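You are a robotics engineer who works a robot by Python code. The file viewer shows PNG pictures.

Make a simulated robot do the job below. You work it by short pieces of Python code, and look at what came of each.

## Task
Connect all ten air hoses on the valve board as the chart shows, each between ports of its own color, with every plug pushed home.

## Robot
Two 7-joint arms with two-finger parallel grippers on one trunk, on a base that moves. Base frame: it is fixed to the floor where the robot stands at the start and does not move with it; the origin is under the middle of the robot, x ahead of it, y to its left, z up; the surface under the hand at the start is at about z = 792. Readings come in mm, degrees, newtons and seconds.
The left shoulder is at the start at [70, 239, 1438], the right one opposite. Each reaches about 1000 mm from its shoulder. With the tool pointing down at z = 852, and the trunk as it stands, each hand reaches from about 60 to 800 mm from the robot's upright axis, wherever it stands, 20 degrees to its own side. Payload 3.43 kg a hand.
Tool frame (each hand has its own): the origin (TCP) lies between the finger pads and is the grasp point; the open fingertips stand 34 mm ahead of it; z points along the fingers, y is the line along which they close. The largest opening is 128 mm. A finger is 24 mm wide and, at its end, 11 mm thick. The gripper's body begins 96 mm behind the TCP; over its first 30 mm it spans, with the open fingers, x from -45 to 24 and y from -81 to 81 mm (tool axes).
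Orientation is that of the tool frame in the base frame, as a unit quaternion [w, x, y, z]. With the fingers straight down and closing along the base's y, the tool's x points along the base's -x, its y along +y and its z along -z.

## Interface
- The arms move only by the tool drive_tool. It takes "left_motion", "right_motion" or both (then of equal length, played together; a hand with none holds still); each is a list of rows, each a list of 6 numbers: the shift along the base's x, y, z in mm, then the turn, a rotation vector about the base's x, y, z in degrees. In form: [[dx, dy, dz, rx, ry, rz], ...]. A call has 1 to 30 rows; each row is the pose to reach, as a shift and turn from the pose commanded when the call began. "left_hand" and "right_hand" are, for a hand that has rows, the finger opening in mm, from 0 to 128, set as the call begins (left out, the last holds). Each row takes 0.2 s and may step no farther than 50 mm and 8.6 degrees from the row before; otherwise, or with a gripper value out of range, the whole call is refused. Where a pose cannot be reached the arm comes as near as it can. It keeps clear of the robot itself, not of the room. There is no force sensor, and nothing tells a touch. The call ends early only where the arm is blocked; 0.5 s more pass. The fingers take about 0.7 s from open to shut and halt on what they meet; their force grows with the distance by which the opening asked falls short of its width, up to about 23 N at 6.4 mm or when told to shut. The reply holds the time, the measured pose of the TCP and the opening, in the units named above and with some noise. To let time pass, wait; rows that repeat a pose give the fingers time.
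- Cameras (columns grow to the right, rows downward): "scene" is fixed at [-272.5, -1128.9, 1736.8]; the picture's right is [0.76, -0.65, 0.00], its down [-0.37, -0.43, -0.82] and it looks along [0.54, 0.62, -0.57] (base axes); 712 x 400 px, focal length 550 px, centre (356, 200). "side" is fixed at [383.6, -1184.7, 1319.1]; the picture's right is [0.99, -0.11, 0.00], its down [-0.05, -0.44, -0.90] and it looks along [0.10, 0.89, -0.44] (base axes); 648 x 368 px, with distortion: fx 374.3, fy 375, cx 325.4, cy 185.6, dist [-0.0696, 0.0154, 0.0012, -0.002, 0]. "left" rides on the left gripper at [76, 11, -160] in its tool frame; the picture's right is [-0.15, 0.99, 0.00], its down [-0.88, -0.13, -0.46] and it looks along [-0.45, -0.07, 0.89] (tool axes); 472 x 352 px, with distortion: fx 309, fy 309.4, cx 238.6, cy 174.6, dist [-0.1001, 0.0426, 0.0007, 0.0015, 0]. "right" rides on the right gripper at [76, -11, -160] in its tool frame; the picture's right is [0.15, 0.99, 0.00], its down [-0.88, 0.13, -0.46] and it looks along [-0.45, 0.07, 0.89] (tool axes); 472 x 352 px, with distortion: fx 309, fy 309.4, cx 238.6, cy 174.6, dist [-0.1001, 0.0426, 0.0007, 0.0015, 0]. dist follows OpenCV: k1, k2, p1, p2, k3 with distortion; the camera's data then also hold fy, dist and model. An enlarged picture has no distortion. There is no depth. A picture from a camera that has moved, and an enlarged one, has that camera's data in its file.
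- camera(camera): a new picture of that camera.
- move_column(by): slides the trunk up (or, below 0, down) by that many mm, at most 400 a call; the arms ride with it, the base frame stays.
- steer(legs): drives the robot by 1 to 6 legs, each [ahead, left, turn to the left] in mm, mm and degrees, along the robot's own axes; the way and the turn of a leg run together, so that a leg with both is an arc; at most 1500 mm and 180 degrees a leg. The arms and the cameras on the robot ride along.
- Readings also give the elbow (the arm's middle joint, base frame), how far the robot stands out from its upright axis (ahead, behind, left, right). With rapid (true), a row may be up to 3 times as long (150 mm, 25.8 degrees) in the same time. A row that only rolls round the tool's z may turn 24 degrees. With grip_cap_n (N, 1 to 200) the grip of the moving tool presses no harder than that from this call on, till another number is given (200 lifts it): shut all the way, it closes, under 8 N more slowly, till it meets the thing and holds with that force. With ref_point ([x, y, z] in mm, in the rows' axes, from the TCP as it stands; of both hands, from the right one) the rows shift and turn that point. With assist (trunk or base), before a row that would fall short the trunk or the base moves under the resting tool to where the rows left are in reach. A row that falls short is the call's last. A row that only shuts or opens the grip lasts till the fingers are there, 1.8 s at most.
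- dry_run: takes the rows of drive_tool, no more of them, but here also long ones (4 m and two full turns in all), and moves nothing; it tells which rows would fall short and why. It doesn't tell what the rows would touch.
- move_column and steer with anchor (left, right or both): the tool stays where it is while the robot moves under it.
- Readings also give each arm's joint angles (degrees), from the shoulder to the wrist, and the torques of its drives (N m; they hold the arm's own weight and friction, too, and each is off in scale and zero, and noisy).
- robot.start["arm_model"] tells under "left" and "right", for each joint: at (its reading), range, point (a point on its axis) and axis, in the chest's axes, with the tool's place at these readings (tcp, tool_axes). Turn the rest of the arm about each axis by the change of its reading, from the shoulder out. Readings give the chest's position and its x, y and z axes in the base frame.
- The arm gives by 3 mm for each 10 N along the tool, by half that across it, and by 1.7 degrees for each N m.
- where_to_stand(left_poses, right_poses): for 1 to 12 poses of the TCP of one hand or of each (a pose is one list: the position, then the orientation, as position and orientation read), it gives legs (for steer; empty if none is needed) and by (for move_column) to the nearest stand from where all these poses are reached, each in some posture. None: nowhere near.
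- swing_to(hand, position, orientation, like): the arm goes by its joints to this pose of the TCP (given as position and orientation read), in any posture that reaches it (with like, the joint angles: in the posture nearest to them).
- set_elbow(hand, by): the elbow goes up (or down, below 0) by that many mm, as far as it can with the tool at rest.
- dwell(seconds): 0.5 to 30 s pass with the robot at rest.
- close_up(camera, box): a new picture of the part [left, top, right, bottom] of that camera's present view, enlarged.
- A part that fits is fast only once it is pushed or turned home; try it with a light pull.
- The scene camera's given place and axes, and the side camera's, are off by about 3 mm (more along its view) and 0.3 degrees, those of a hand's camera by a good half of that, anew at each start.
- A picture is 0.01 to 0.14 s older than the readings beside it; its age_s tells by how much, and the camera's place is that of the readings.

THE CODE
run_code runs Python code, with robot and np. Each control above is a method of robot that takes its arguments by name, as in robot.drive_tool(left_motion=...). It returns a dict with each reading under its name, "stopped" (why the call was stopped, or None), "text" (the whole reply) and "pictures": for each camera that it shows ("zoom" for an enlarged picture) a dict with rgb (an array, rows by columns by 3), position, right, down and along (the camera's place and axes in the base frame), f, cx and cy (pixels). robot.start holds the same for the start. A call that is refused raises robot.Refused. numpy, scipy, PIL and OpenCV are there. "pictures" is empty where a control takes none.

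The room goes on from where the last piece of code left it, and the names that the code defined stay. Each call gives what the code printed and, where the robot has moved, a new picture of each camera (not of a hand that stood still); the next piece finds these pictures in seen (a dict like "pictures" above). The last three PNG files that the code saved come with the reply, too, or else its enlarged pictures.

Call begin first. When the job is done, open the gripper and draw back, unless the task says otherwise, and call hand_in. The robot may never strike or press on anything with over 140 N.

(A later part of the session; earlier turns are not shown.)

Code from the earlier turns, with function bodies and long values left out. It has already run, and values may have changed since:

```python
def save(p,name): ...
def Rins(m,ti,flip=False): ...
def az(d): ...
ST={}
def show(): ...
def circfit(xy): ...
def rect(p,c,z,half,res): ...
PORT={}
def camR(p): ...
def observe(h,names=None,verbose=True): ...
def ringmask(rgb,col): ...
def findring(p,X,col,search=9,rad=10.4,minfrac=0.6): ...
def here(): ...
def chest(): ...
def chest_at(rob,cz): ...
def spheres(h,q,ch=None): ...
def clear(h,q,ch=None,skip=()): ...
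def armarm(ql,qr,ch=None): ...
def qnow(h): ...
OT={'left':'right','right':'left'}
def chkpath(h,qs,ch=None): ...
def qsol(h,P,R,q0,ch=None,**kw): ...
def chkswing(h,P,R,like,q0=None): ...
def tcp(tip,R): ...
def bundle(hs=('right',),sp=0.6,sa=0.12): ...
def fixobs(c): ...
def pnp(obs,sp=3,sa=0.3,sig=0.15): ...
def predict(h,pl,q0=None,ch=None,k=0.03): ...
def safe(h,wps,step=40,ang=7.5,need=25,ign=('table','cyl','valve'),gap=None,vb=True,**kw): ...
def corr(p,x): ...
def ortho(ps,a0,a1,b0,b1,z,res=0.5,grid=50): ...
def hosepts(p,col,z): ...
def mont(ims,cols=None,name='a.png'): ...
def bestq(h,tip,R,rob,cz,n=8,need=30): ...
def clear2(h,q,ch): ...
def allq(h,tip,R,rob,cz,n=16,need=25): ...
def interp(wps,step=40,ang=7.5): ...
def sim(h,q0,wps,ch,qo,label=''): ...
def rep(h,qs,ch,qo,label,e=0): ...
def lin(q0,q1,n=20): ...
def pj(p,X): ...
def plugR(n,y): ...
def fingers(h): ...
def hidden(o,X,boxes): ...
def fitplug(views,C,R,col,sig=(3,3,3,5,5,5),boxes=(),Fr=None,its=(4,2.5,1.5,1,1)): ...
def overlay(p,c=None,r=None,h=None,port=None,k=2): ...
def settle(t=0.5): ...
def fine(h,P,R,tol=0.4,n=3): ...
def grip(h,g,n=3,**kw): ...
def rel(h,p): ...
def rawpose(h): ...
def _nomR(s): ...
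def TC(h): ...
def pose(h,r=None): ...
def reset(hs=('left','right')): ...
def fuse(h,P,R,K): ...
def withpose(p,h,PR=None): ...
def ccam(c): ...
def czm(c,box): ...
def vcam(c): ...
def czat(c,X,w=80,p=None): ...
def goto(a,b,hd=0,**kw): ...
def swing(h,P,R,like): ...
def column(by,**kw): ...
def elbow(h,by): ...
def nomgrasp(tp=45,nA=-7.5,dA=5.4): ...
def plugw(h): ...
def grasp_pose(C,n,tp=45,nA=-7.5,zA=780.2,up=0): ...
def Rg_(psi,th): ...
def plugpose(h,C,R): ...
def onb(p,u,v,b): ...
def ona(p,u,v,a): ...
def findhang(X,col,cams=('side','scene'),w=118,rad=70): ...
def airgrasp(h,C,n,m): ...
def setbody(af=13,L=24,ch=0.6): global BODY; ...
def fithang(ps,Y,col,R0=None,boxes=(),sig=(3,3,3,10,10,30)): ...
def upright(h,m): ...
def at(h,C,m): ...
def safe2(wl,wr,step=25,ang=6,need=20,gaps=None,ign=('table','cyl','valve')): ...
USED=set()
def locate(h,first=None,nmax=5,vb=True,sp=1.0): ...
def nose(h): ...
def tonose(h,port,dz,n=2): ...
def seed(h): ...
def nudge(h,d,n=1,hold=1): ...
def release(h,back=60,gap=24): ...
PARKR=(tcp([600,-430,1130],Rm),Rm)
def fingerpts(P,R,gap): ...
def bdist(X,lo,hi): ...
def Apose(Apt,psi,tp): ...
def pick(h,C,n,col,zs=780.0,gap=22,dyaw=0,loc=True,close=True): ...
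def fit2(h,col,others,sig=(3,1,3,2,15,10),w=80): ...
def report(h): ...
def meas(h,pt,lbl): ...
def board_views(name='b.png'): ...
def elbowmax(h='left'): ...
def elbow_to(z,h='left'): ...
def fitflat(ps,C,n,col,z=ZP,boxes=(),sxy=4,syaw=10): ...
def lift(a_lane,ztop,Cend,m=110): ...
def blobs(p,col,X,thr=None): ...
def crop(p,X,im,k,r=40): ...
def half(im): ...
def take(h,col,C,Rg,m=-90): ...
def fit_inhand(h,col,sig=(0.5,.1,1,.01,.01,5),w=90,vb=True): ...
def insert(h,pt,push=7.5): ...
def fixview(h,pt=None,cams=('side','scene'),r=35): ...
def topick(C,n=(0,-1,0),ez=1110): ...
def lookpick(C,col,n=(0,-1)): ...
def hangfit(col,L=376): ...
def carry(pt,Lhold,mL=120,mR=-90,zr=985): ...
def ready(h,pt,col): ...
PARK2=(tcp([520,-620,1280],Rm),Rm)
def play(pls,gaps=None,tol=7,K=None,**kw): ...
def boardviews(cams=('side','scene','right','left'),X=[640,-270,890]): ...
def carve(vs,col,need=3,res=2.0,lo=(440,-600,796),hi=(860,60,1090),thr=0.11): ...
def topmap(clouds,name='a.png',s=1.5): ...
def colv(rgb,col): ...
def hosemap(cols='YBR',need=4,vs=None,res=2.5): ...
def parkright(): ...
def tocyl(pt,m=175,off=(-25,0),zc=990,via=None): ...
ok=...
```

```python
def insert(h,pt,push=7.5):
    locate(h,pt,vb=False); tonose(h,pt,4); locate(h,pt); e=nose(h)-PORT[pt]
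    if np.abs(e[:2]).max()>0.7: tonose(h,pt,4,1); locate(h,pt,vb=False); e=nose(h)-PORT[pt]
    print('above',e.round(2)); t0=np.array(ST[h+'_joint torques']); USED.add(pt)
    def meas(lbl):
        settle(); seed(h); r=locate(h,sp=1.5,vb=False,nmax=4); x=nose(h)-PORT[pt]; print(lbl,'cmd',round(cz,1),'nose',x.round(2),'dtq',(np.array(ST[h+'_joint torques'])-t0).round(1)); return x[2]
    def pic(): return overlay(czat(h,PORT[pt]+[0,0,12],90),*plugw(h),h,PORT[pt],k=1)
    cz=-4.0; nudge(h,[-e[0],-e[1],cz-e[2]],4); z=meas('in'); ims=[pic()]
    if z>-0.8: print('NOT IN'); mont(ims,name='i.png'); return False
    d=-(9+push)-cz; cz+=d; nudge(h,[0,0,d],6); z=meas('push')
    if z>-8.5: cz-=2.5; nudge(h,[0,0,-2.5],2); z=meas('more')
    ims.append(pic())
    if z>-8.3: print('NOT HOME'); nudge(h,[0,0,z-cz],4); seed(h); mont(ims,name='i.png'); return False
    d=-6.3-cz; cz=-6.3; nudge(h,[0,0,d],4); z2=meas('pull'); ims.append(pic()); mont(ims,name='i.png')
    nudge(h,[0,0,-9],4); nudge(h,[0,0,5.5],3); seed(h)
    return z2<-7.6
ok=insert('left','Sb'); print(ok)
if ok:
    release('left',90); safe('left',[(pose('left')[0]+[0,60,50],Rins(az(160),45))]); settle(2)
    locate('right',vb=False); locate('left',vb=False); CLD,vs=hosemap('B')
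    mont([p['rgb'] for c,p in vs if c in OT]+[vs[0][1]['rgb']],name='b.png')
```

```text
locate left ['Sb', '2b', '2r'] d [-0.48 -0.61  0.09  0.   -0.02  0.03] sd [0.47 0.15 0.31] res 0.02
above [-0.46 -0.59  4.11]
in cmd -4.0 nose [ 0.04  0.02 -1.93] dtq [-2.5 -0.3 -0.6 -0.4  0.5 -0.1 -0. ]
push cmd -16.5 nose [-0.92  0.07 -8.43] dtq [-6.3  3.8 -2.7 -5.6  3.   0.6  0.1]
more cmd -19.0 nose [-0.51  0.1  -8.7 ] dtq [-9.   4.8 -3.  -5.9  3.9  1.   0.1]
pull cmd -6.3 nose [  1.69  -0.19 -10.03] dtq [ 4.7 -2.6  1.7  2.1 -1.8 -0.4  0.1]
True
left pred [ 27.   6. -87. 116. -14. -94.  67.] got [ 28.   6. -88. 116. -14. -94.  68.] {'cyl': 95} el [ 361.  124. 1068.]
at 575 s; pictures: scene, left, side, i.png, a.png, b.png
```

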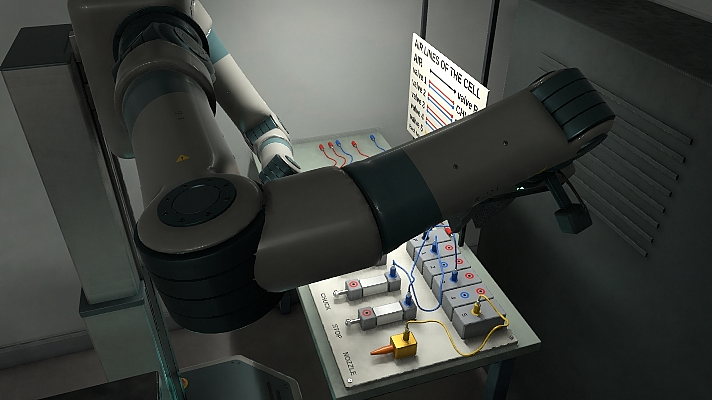

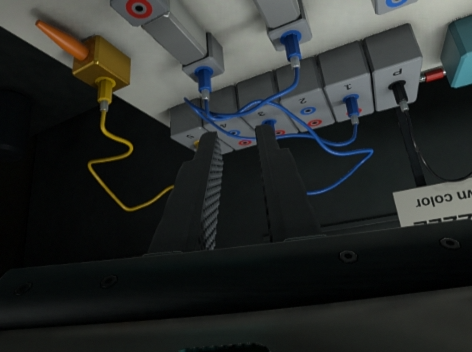

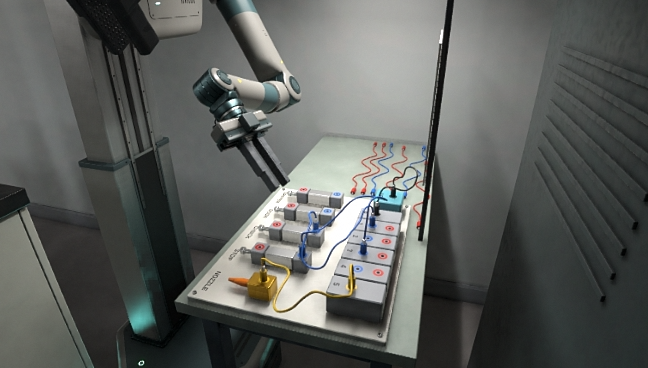

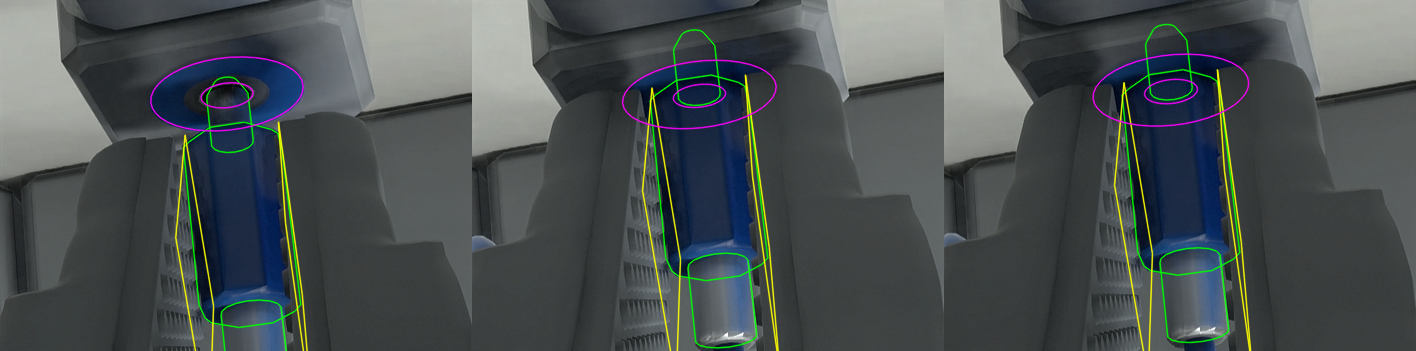

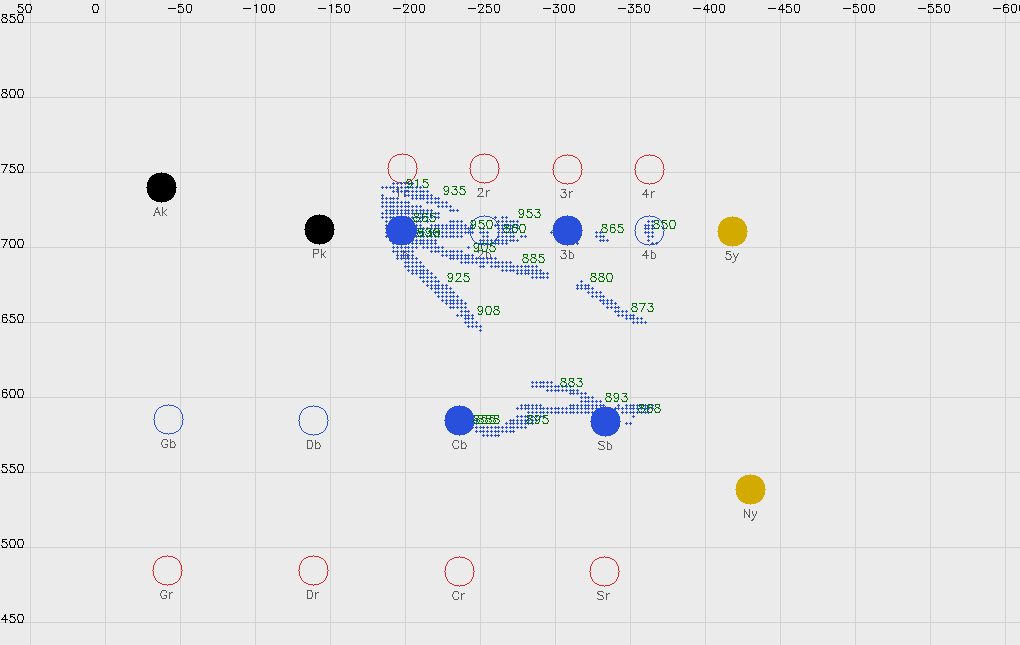

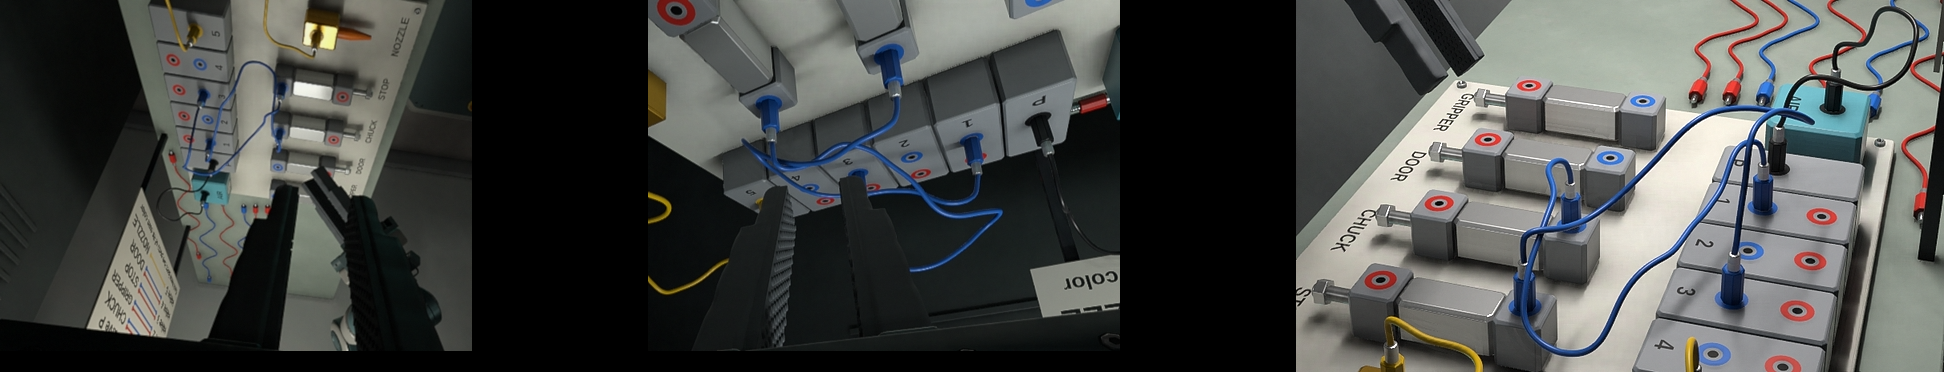

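```python
safe('left',[(tcp([520,-150,1020],Rg_(140,-40)),Rg_(140,-40))])
ok=topick([669,80])
safe('right',[PARKR],gap=60)
if ok:
    C,Rg,info=lookpick([669,80],'b')
    if info['inl']>0.7: ok=pick('left',C,Rg[:,2],'b',gap=19); print(ok)
```

```text
left pred [ 39.  29. -82. 138.  12. -85.  54.] got [ 39.  30. -83. 138.  11. -85.  55.] {} el [ 408.  292. 1146.]
left pred [ 49.  31. -55.  97.  82. -97. 105.] got [  47.   30.  -50.   97.   79. -101.  105.] {'chart': 63} el [ 451.  300. 1197.]
elbow 343 [ 432.  247. 1139.] [  38.   21.  -33.   97.   68. -115.  100.]
left pred [ 22.  28. -20.  72.  78. -82.  94.] got [ 23.  30. -24.  72.  80. -80.  94.] {'chart': 54, 'post2': 65, 'table': 80, 'cyl': 112, 'valve': 81} el [ 335.  313. 1109.]
right pred [ 42.  65. -42. 112.  99. -80. -53.] got [ 44.  66. -44. 112. 100. -79. -53.] {} el [ 312. -750. 1320.]
locate left ['Gb', 'Gr'] d [-1.2   0.36 -2.35  0.04 -0.01  0.02] sd [0.27 0.4  0.51] res 0.05
[669.19  81.29 786.4 ] [-0.01 -1.   -0.  ] 0.01 0.97
no rings
[670.01  81.31 786.4 ] [-0.01 -1.   -0.  ] 0.05 0.98 [115]
resid [-0.27  1.    0.  ] 0.04 0.99
gap 12.2
inhand left dx [ 0.07 -0.02  0.29  0.   -0.   -0.72] [21] 0.05 1.0
True
at 593 s; pictures: scene, right, left, side, b.png, a.png
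```

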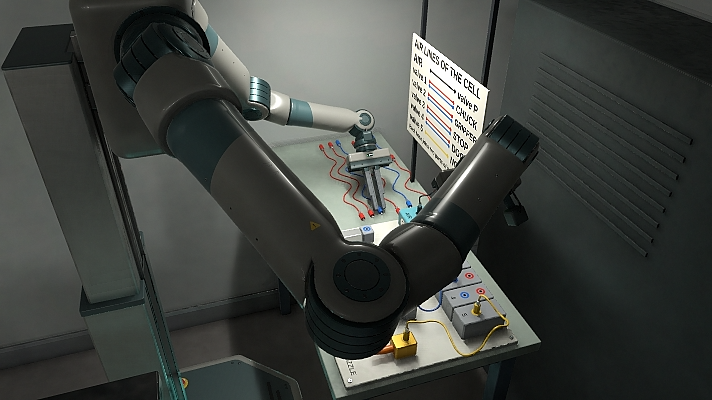

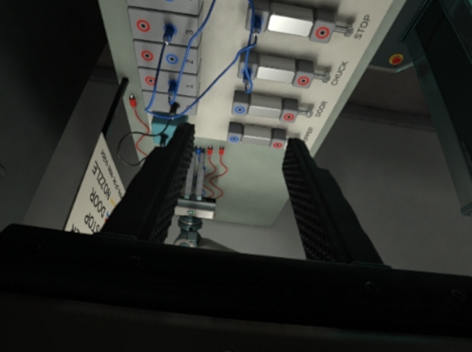

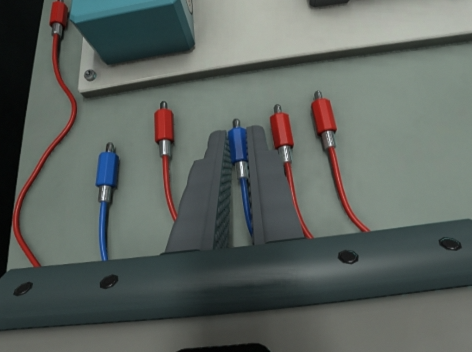

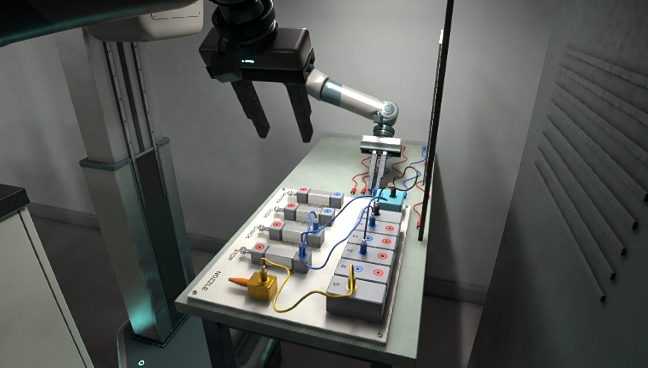

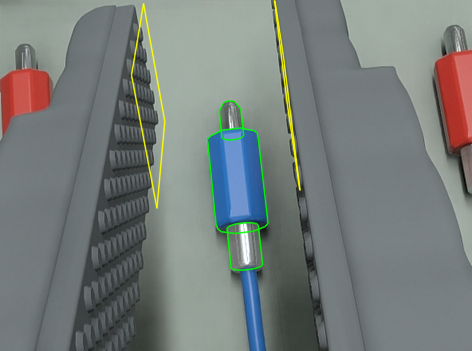

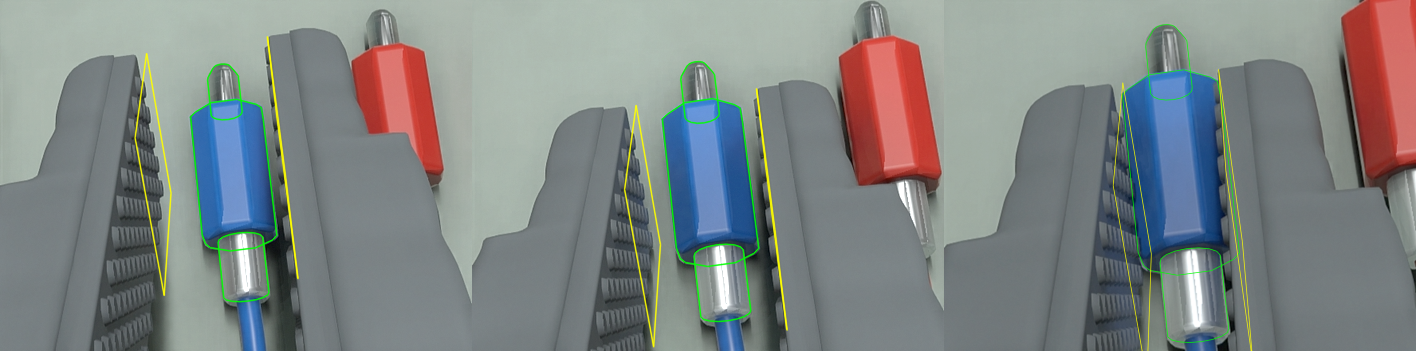

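```python
def lift(a_lane,ztop=1335,Cend=[615,-30,1340],m=110,yaw=-115):
    h='left'; P,R=pose(h); Ra=Rg_(yaw,45); R1=Rg_(m+15,-22); Rb=Rg_((yaw-90)/2,45)
    C0=plugw(h)[0]
    wps=[(P+[0,0,30],R),(plugpose(h,[a_lane,C0[1]+10,950],Rb),Rb),(plugpose(h,[max(a_lane,470),80,ztop-150],Ra),Ra),(plugpose(h,[max(a_lane,520),50,ztop-20],Ra),Ra)]
    if not safe(h,wps,step=18): return False
    if a_lane>600:
        Ra=Rg_(-115,45)
        if not safe(h,[(plugpose(h,[570,50,ztop-5],Ra),Ra)],step=15,vb=False): return False
    return safe(h,[(plugpose(h,[580,-10,ztop-10],R1),R1),at(h,Cend,m)],step=15,ang=5)
ok=lift(665,yaw=-95); settle(3)
if ok:
    r=hangfit('b')
    if r and r[2]['inl']>0.75: ok=take('right','b',r[0],r[1]); print(ok)
```

```text
left pred [ 63.  46. -37. 101. 110. -93. 139.] got [ 59.  42. -29. 102. 106. -98. 141.] {'wall': 87, 'chart': 55, 'post2': 59, 'table': 20, 'cyl': 112, 'valve': 78, 'lamp': 110} el [ 457.  384. 1298.]
left pred [ 77.  54. -57. 129.  95. -67.   4.] got [ 69.  51. -46. 129.  93. -74.   4.] {'wall': 52, 'post2': 116, 'lamp': 34} el [ 437.  426. 1366.]
[644.45 -48.68 966.1 ] [-0.05 -0.03 -1.  ] 0.05 0.97 0.52
locate right ['Gb', 'Gr'] d [-0.81  0.74 -0.05  0.02  0.02 -0.03] sd [0.3  0.44 0.46] res 0.03
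[-0.69 -0.14  0.24] 0.09 0.75
resid [0.01 0.35 0.47] 0.12 0.73
gap 12.7
inhand right dx [ 0.09  0.09  0.29 -0.    0.   -0.09] [21] 0.17 0.71
right tilt 30.2 corners n [np.float64(-3.9), np.float64(8.2)] c [ 1.38  0.45 30.71]
True
at 626 s; pictures: scene, right, left, side, b.png, a.png
```

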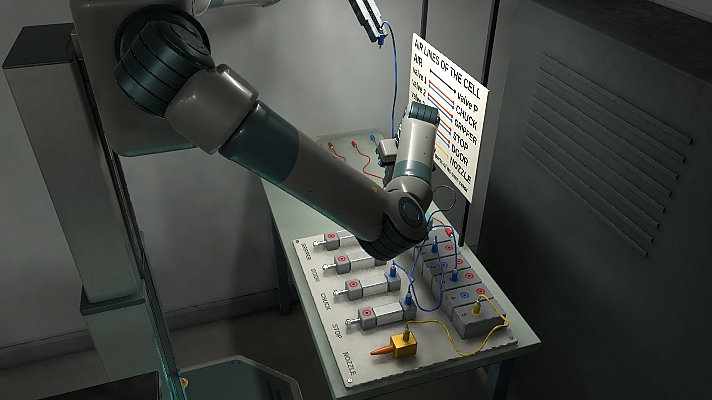

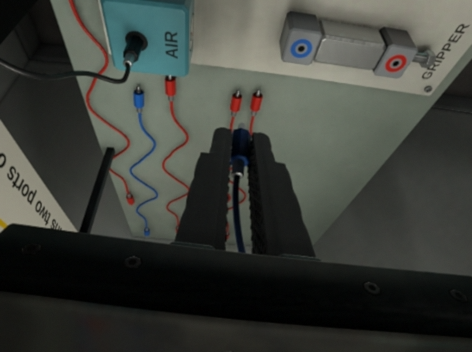

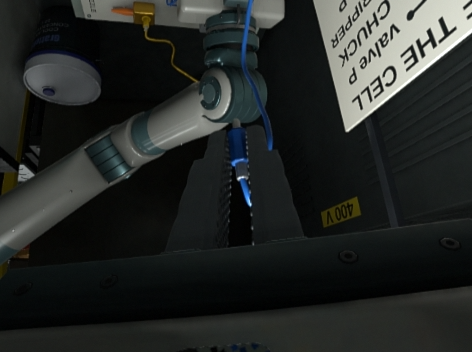

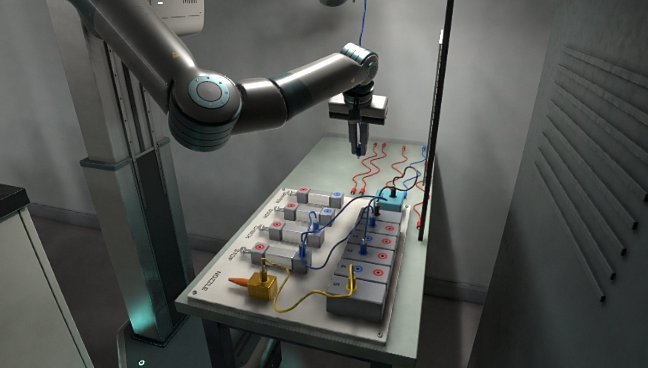

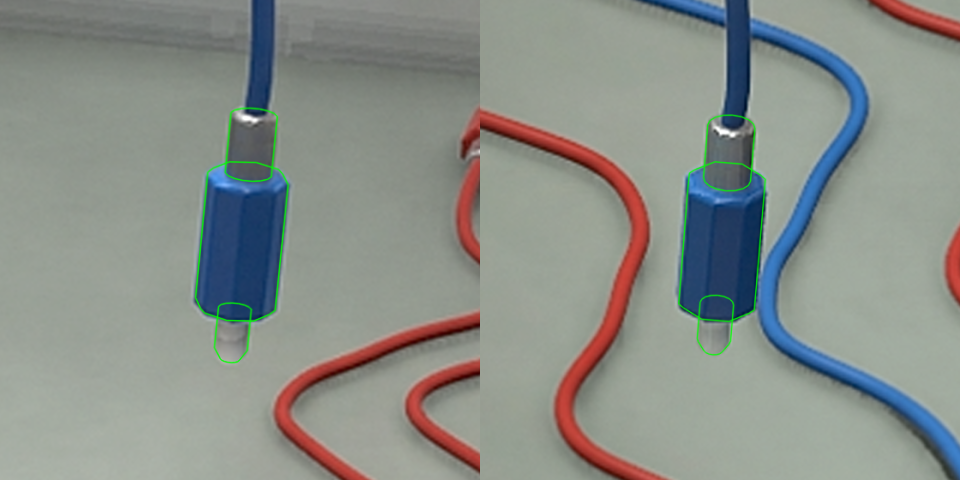

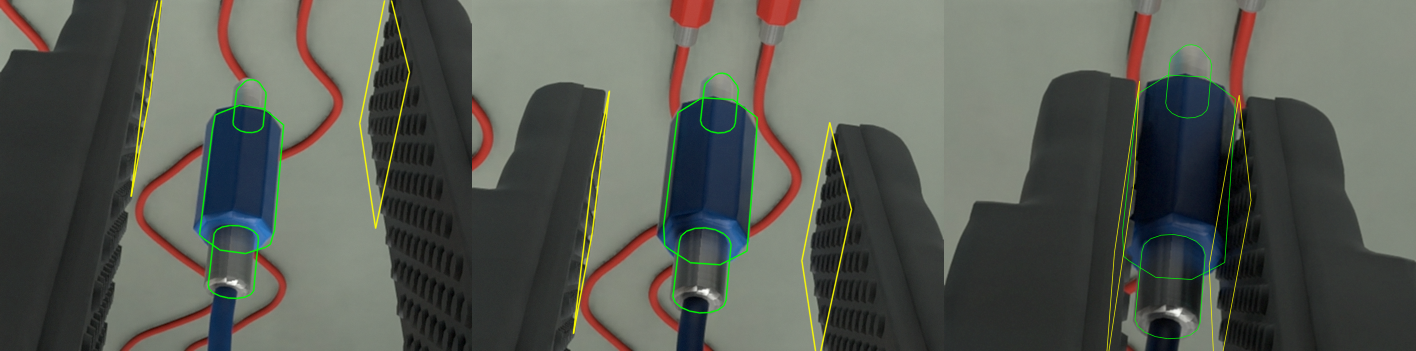

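```python
import inspect
show()
print(USED)
```

```text
left tcp [ 606.4   -4.5 1363.4] tip [ 614.5  -27.1 1339.4] z [ 0.24 -0.67 -0.71] x [-0.24  0.66 -0.71] gap 12.2 q [ 69.  51. -46. 129.  93. -74.   5.] el [ 437.  425. 1362.]
right tcp [645.2 -61.8 994.2] tip [643.7 -45.9 964.2] z [-0.05  0.47 -0.88] x [-0.03 -0.88 -0.47] gap 12.7 q [ 46.  16. -64.  92.  63. -76. -28.] el [ 472. -460. 1168.]
robot [  87.7 -133.6] -0.1 chest z 1445.3 t 626.1
{'Ak', '1b', 'Cb', 'Ny', '5y', 'Sb', '3b', 'Pk'}
at 626 s; pictures: none, as the robot has not moved
```

```python
mont([czat('scene',np.array([680,-280,880.]),420)['rgb'],czat('side',np.array([680,-280,880.]),420)['rgb']])
```

```text
at 626 s; pictures: a.png
```

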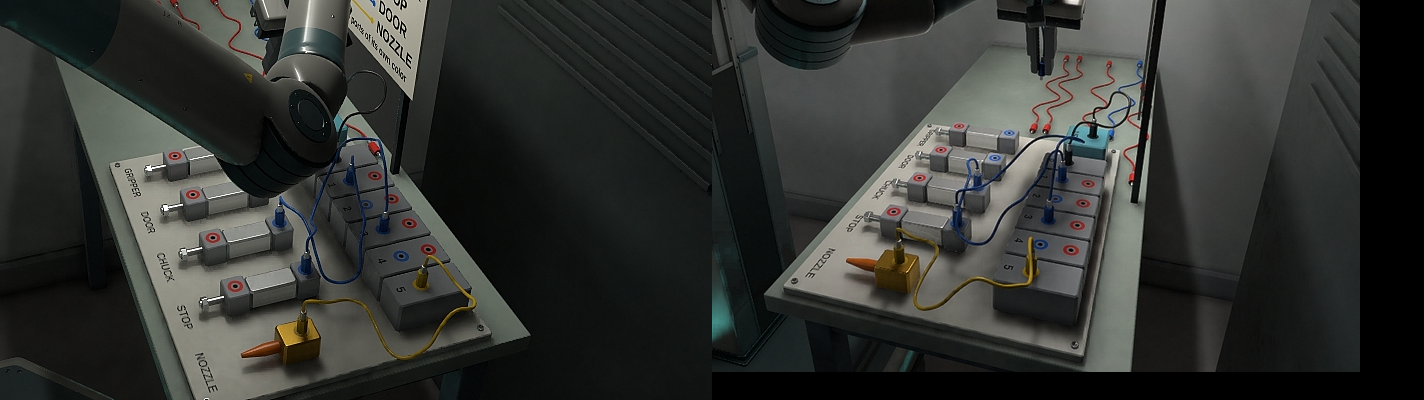

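```python
ok=carry('4b',[560,-145,1045],mL=115,zr=1000)
if ok: ready('right','4b','b')
```

```text
{'Lwall': 67, 'Rchart': 68, 'Rpost1': 78} [ 37.  38. -66. 131.  40. -62.  15.] [ 40.  38. -53.  73.  82. -69. -73.]
locate right ['4b', '4r', '3r', 'Cr'] d [ 0.43 -0.27  0.05  0.05 -0.05 -0.04] sd [0.08 0.21 0.23] res 0.07
inhand right dx [ 0.03 -0.01 -0.11  0.    0.    3.57] [22] 0.17 0.95
right tilt 30.2 corners n [np.float64(-3.8), np.float64(8.3)] c [ 1.35  0.35 30.6 ]
[ 1.44 -1.05 11.52]
at 634 s; pictures: scene, right, left, side, a.png
```

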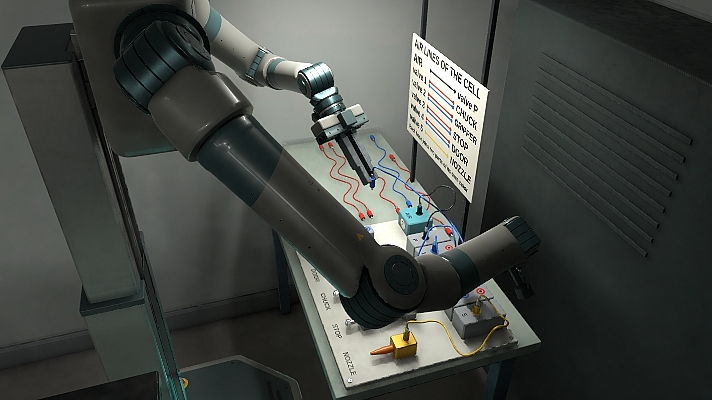

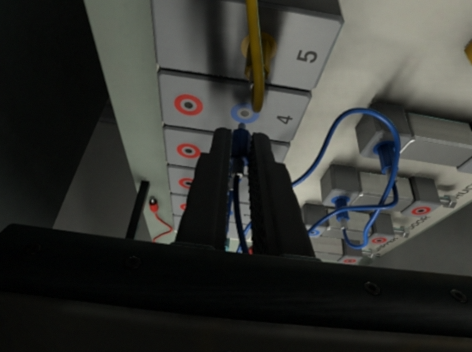

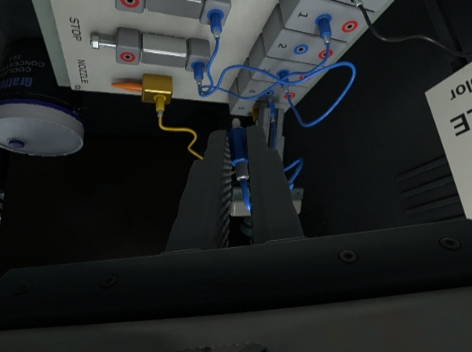

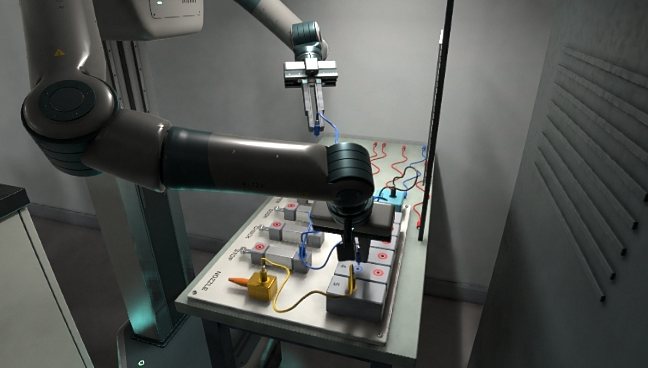

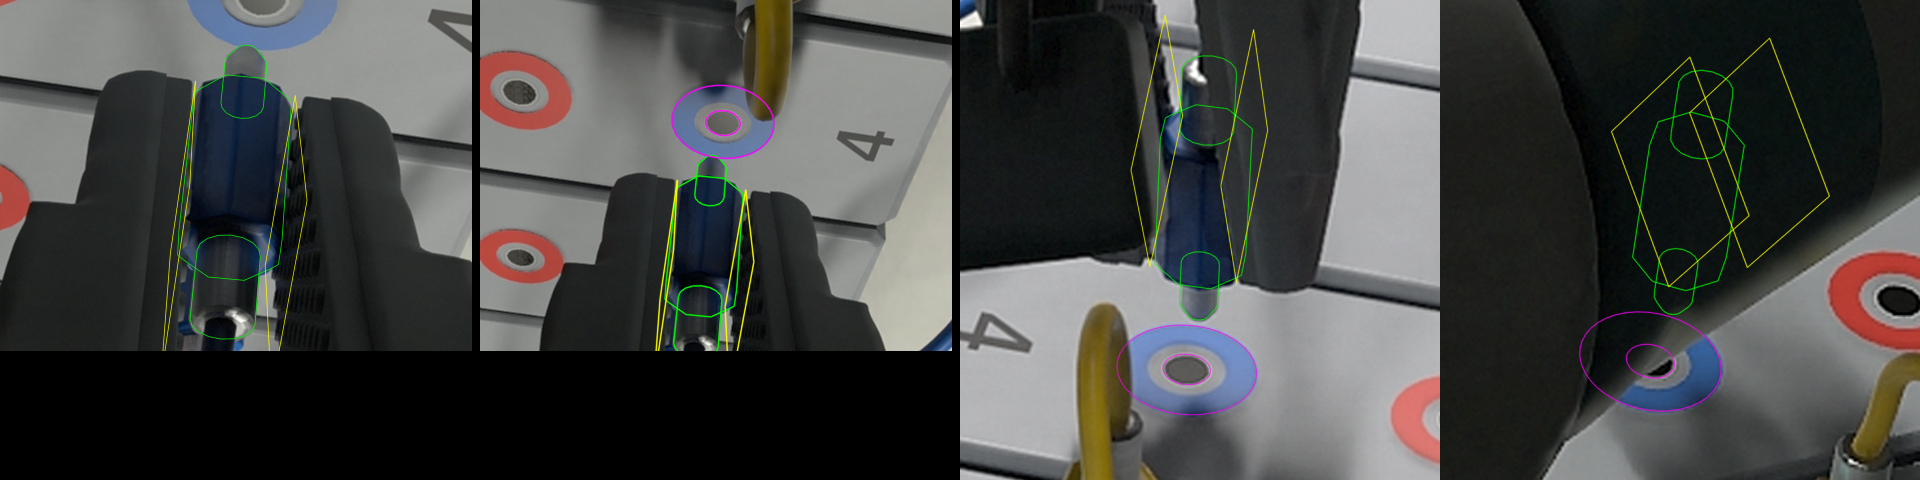

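```python
print(insert('right','4b'))
```

```text
locate right ['4b', '4r', '3r', 'Cr'] d [ 0.21  0.3   0.7   0.04 -0.01  0.  ] sd [0.08 0.21 0.22] res 0.03
above [0.21 0.34 4.71]
in cmd -4.0 nose [-0.32 -0.58 -2.11] dtq [-1.8 -0.2 -1.4 -0.3 -0.6  0.2 -0. ]
push cmd -16.5 nose [-0.16 -0.4  -8.48] dtq [-8.1 -1.  -5.  -3.4 -2.2  0.3 -0.1]
more cmd -19.0 nose [ 0.05  0.06 -8.91] dtq [-9.5 -1.6 -6.  -3.9 -2.7  0.5 -0.1]
pull cmd -6.3 nose [ 0.02 -0.04 -8.97] dtq [ 0.1 -0.3  0.3  2.5  0.7 -0.4 -0. ]
True
at 644 s; pictures: scene, right, side, i.png
```

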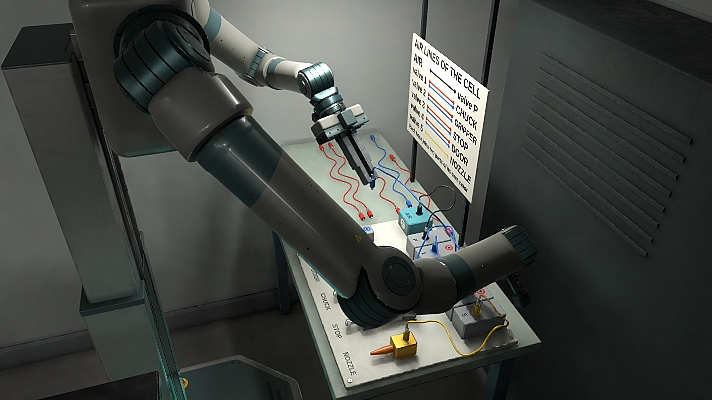

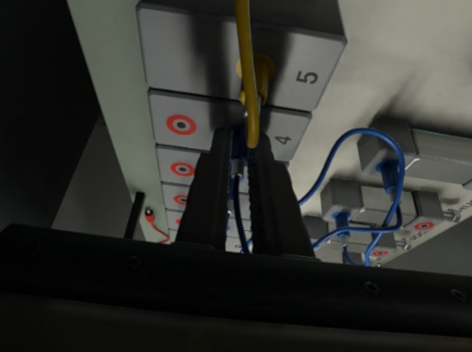

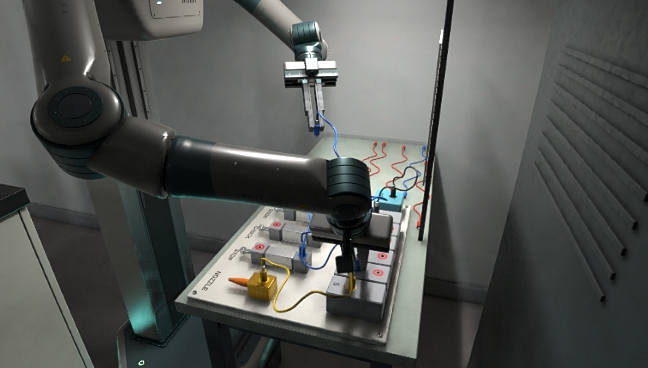

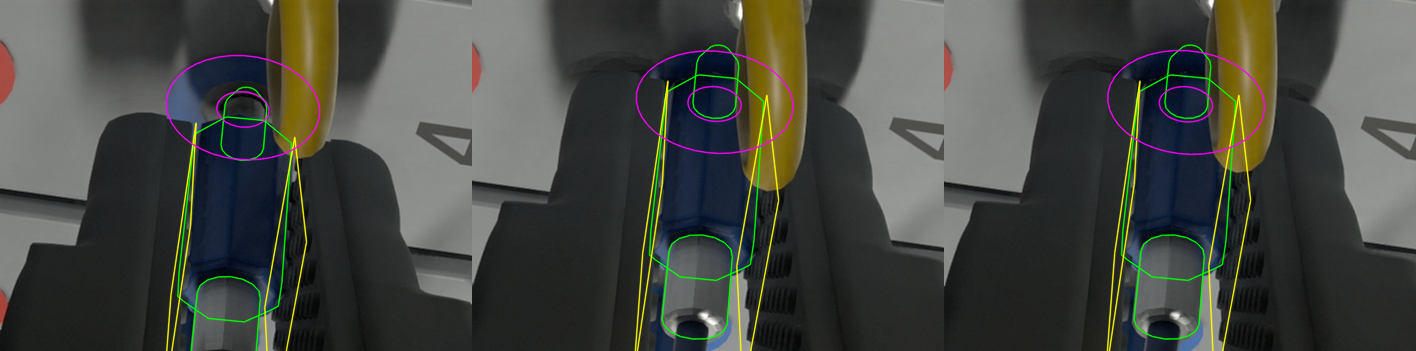

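```python
release('right',90)
mont([czat('scene',np.array([680,-280,900.]),300)['rgb'],czat('side',np.array([680,-280,900.]),260)['rgb']])
```

```text
at 647 s; pictures: scene, right, side, a.png
```

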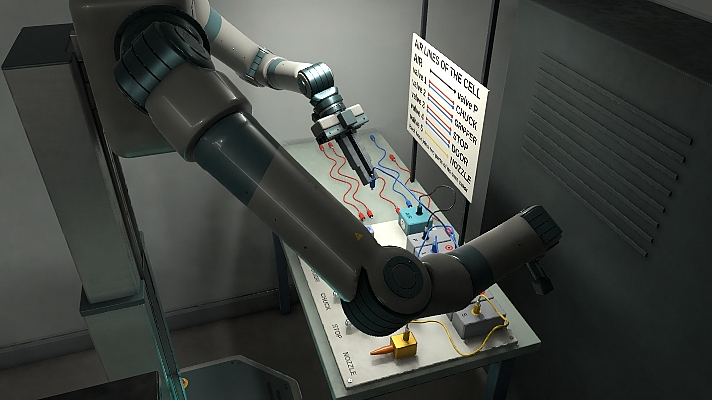

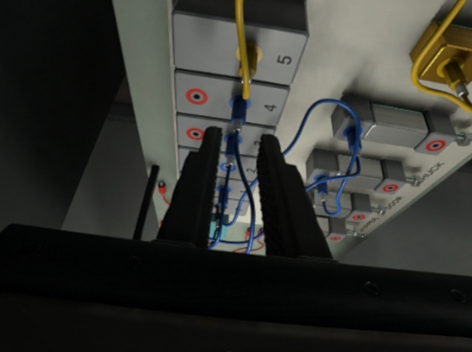

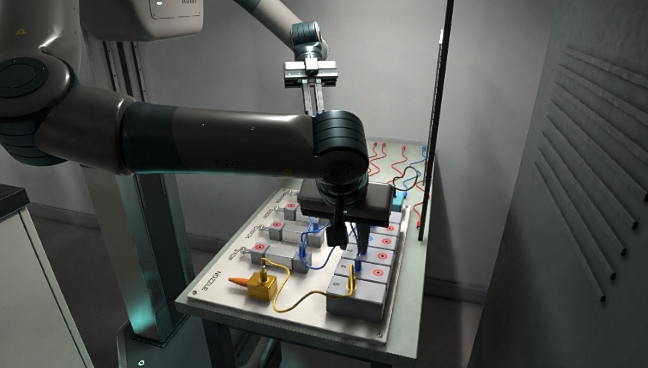

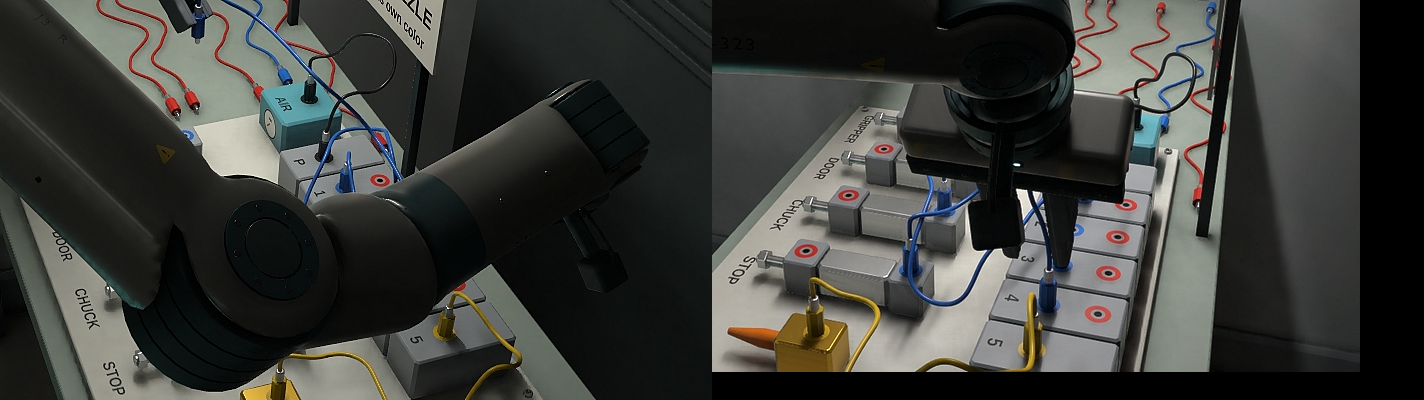

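```python
if parkright():
    if tocyl('Db'): ready('left','Db','b')
```

```text
left pred [ 10.  14. -63. 108. -24. -77.  62.] got [ 10.  14. -64. 108. -25. -77.  63.] {'table': 79, 'cyl': 30, 'valve': 96} el [ 245.  186. 1032.]
locate left ['Db', 'Gb', '2b', '2r', '3r'] d [ 0.22 -0.03  0.37  0.04 -0.06  0.03] sd [0.17 0.09 0.14] res 0.18
inhand left dx [ 0.03 -0.02 -0.06  0.    0.   -0.76] [21] 0.05 1.0
left tilt 45.0 corners n [np.float64(-8.2), np.float64(8.7)] c [-1.8  -0.7  35.43]
[ 0.68 -0.32 12.61]
at 655 s; pictures: scene, right, left, side, a.png
```

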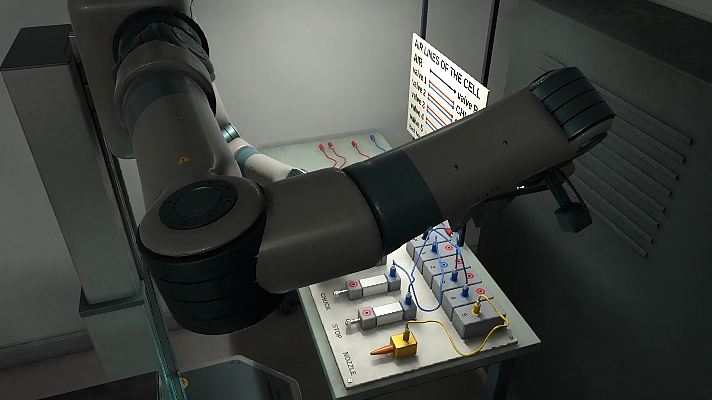

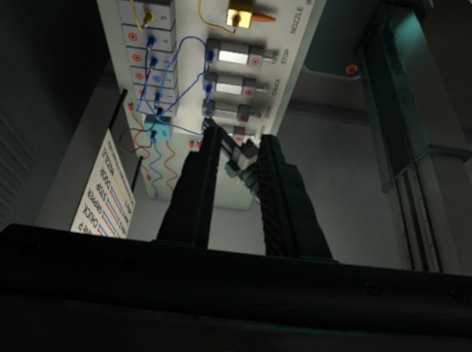

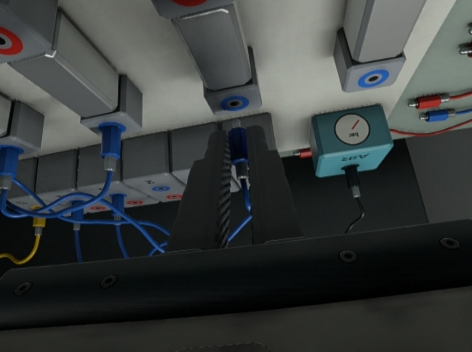

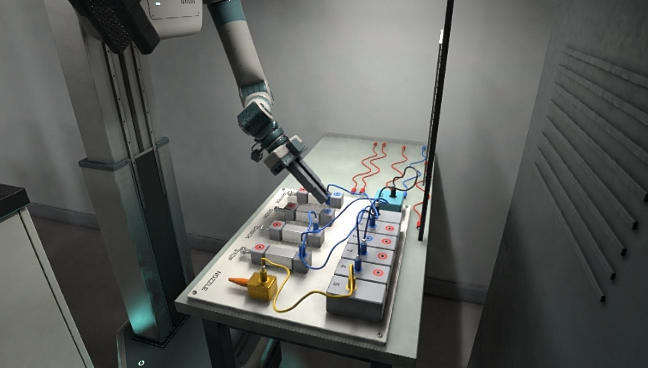

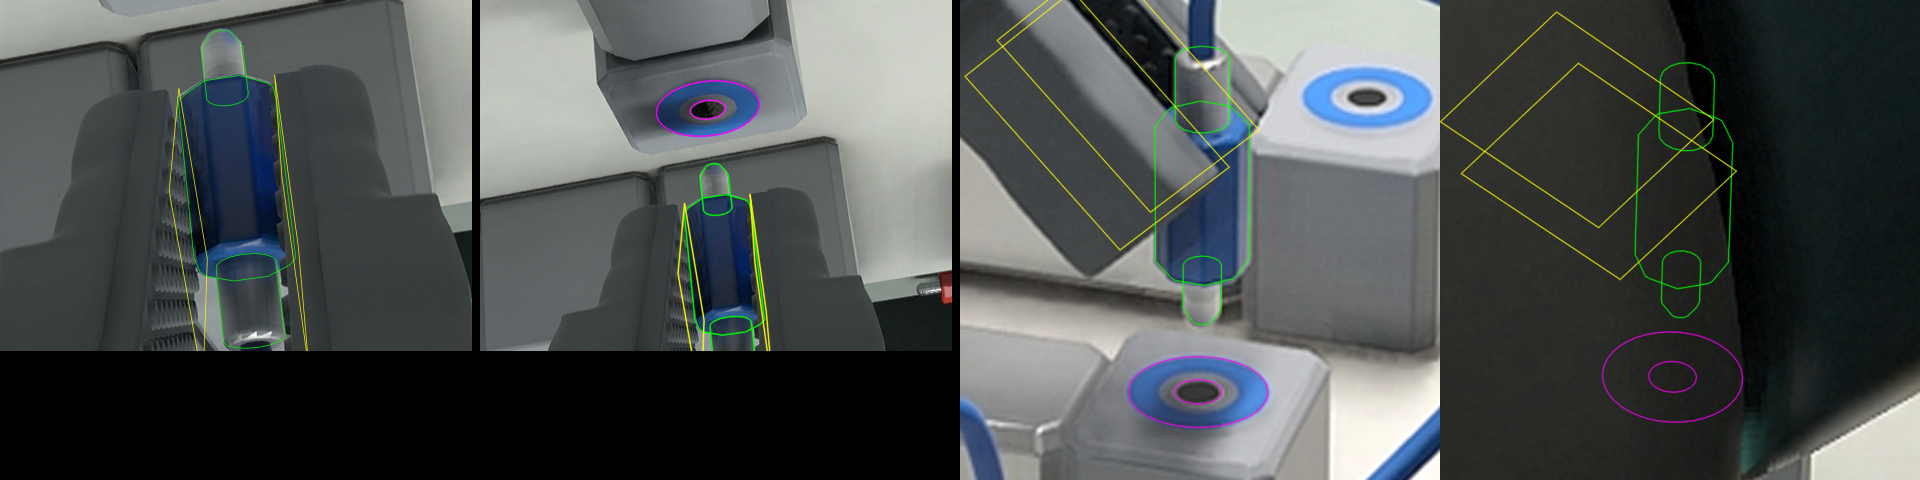

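```python
r=insert('left','Db'); print(r)
if r: release('left',90)
```

```text
locate left ['Db', 'Gb', '2b', '2r', '3r'] d [-0.43 -1.02 -0.34  0.02 -0.01  0.02] sd [0.18 0.08 0.13] res 0.52
above [0.16 0.41 3.78]
in cmd -4.0 nose [ 0.22  0.12 -2.5 ] dtq [-3.3  1.5 -0.2 -1.6  1.   0.1 -0.1]
push cmd -16.5 nose [ 0.18 -0.   -9.14] dtq [-6.7  1.9 -1.6 -5.1  2.8  0.1 -0. ]
pull cmd -6.3 nose [ 0.23  0.01 -9.24] dtq [-1.6  0.8  1.5  1.5 -0.2  0.2 -0.1]
True
at 668 s; pictures: scene, left, side, i.png
```

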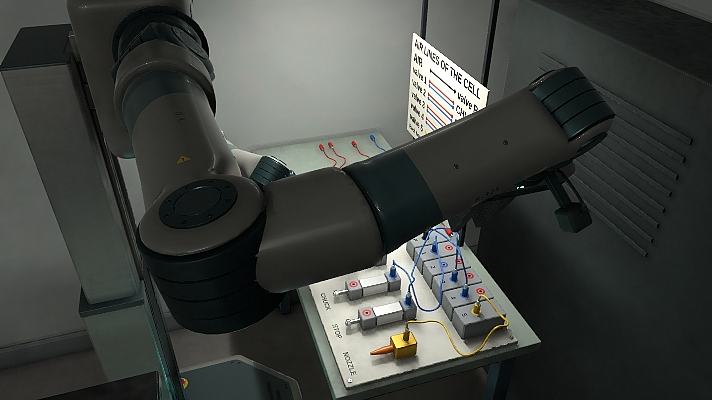

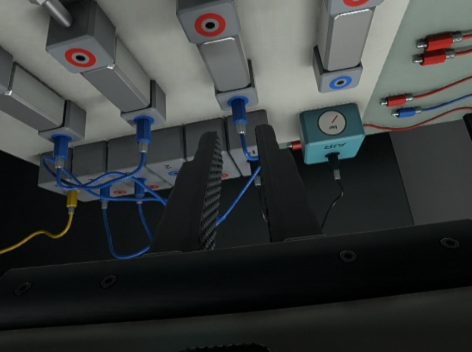

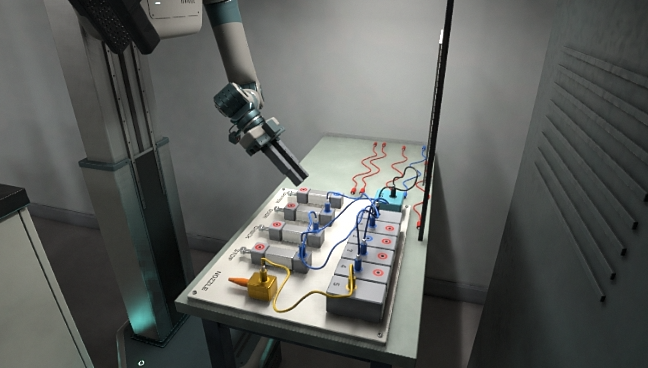

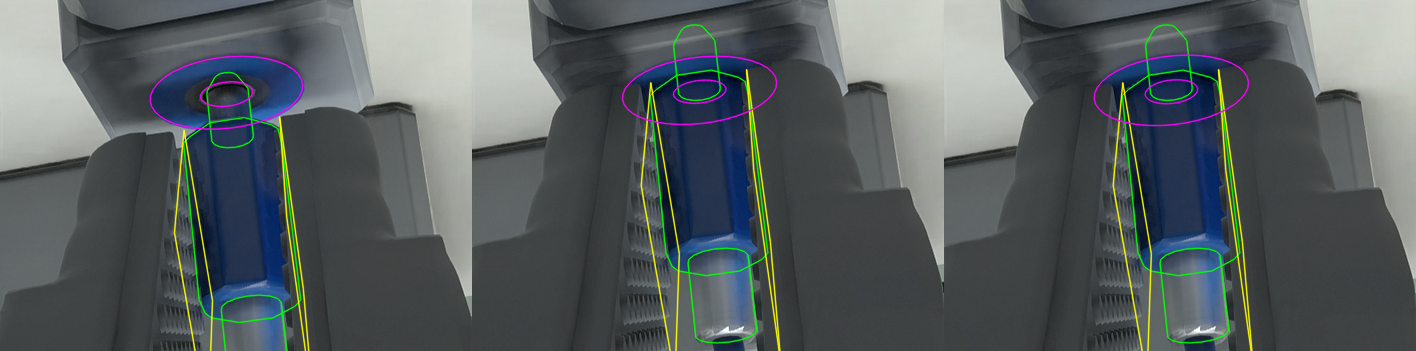

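```python
safe('left',[(pose('left')[0]+[0,60,50],Rins(az(160),45))])
safe('left',[(tcp([520,-150,1020],Rg_(140,-40)),Rg_(140,-40))])
safe('right',[PARKR],gap=60)
settle(1); locate('left'); locate('right')
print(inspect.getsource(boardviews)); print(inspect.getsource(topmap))
c,vs=hosemap('BRY')
mont(vs,2,name='v.png')
```

```text
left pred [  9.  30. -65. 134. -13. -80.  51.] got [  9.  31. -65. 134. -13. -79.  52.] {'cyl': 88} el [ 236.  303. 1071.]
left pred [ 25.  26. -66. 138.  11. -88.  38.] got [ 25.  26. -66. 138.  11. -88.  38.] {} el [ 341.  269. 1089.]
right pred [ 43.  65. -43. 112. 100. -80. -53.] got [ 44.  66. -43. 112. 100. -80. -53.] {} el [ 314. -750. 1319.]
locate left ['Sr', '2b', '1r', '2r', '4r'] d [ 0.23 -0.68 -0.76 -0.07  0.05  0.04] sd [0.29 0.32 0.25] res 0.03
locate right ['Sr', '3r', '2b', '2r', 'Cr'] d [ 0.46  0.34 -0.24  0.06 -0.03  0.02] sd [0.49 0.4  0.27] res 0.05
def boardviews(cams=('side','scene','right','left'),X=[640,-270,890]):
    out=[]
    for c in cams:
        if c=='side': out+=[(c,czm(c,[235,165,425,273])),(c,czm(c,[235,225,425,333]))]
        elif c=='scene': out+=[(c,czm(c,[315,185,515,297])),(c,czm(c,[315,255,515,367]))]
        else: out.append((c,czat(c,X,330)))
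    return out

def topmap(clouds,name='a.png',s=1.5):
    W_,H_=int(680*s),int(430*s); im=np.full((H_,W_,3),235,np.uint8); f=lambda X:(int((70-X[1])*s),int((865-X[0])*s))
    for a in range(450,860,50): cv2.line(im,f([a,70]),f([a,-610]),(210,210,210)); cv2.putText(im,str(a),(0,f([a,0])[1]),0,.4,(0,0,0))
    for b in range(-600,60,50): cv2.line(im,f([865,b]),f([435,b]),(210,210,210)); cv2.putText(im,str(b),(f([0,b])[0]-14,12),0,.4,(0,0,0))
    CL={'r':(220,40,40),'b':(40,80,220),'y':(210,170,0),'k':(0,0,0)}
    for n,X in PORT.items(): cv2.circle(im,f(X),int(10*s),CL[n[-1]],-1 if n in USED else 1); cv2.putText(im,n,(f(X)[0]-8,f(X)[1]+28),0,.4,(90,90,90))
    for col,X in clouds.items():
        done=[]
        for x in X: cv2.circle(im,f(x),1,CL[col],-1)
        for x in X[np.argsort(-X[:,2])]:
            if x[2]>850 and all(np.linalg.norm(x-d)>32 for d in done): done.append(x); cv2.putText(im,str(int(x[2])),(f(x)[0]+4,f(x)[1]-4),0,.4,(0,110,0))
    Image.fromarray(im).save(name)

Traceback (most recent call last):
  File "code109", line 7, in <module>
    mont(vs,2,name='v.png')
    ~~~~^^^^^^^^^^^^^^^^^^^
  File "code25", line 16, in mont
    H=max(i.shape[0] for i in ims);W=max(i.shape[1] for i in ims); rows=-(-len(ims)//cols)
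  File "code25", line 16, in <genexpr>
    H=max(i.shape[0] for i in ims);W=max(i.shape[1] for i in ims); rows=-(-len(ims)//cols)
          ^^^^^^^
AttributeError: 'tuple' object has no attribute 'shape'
at 674 s; pictures: scene, right, left, side, a.png
```

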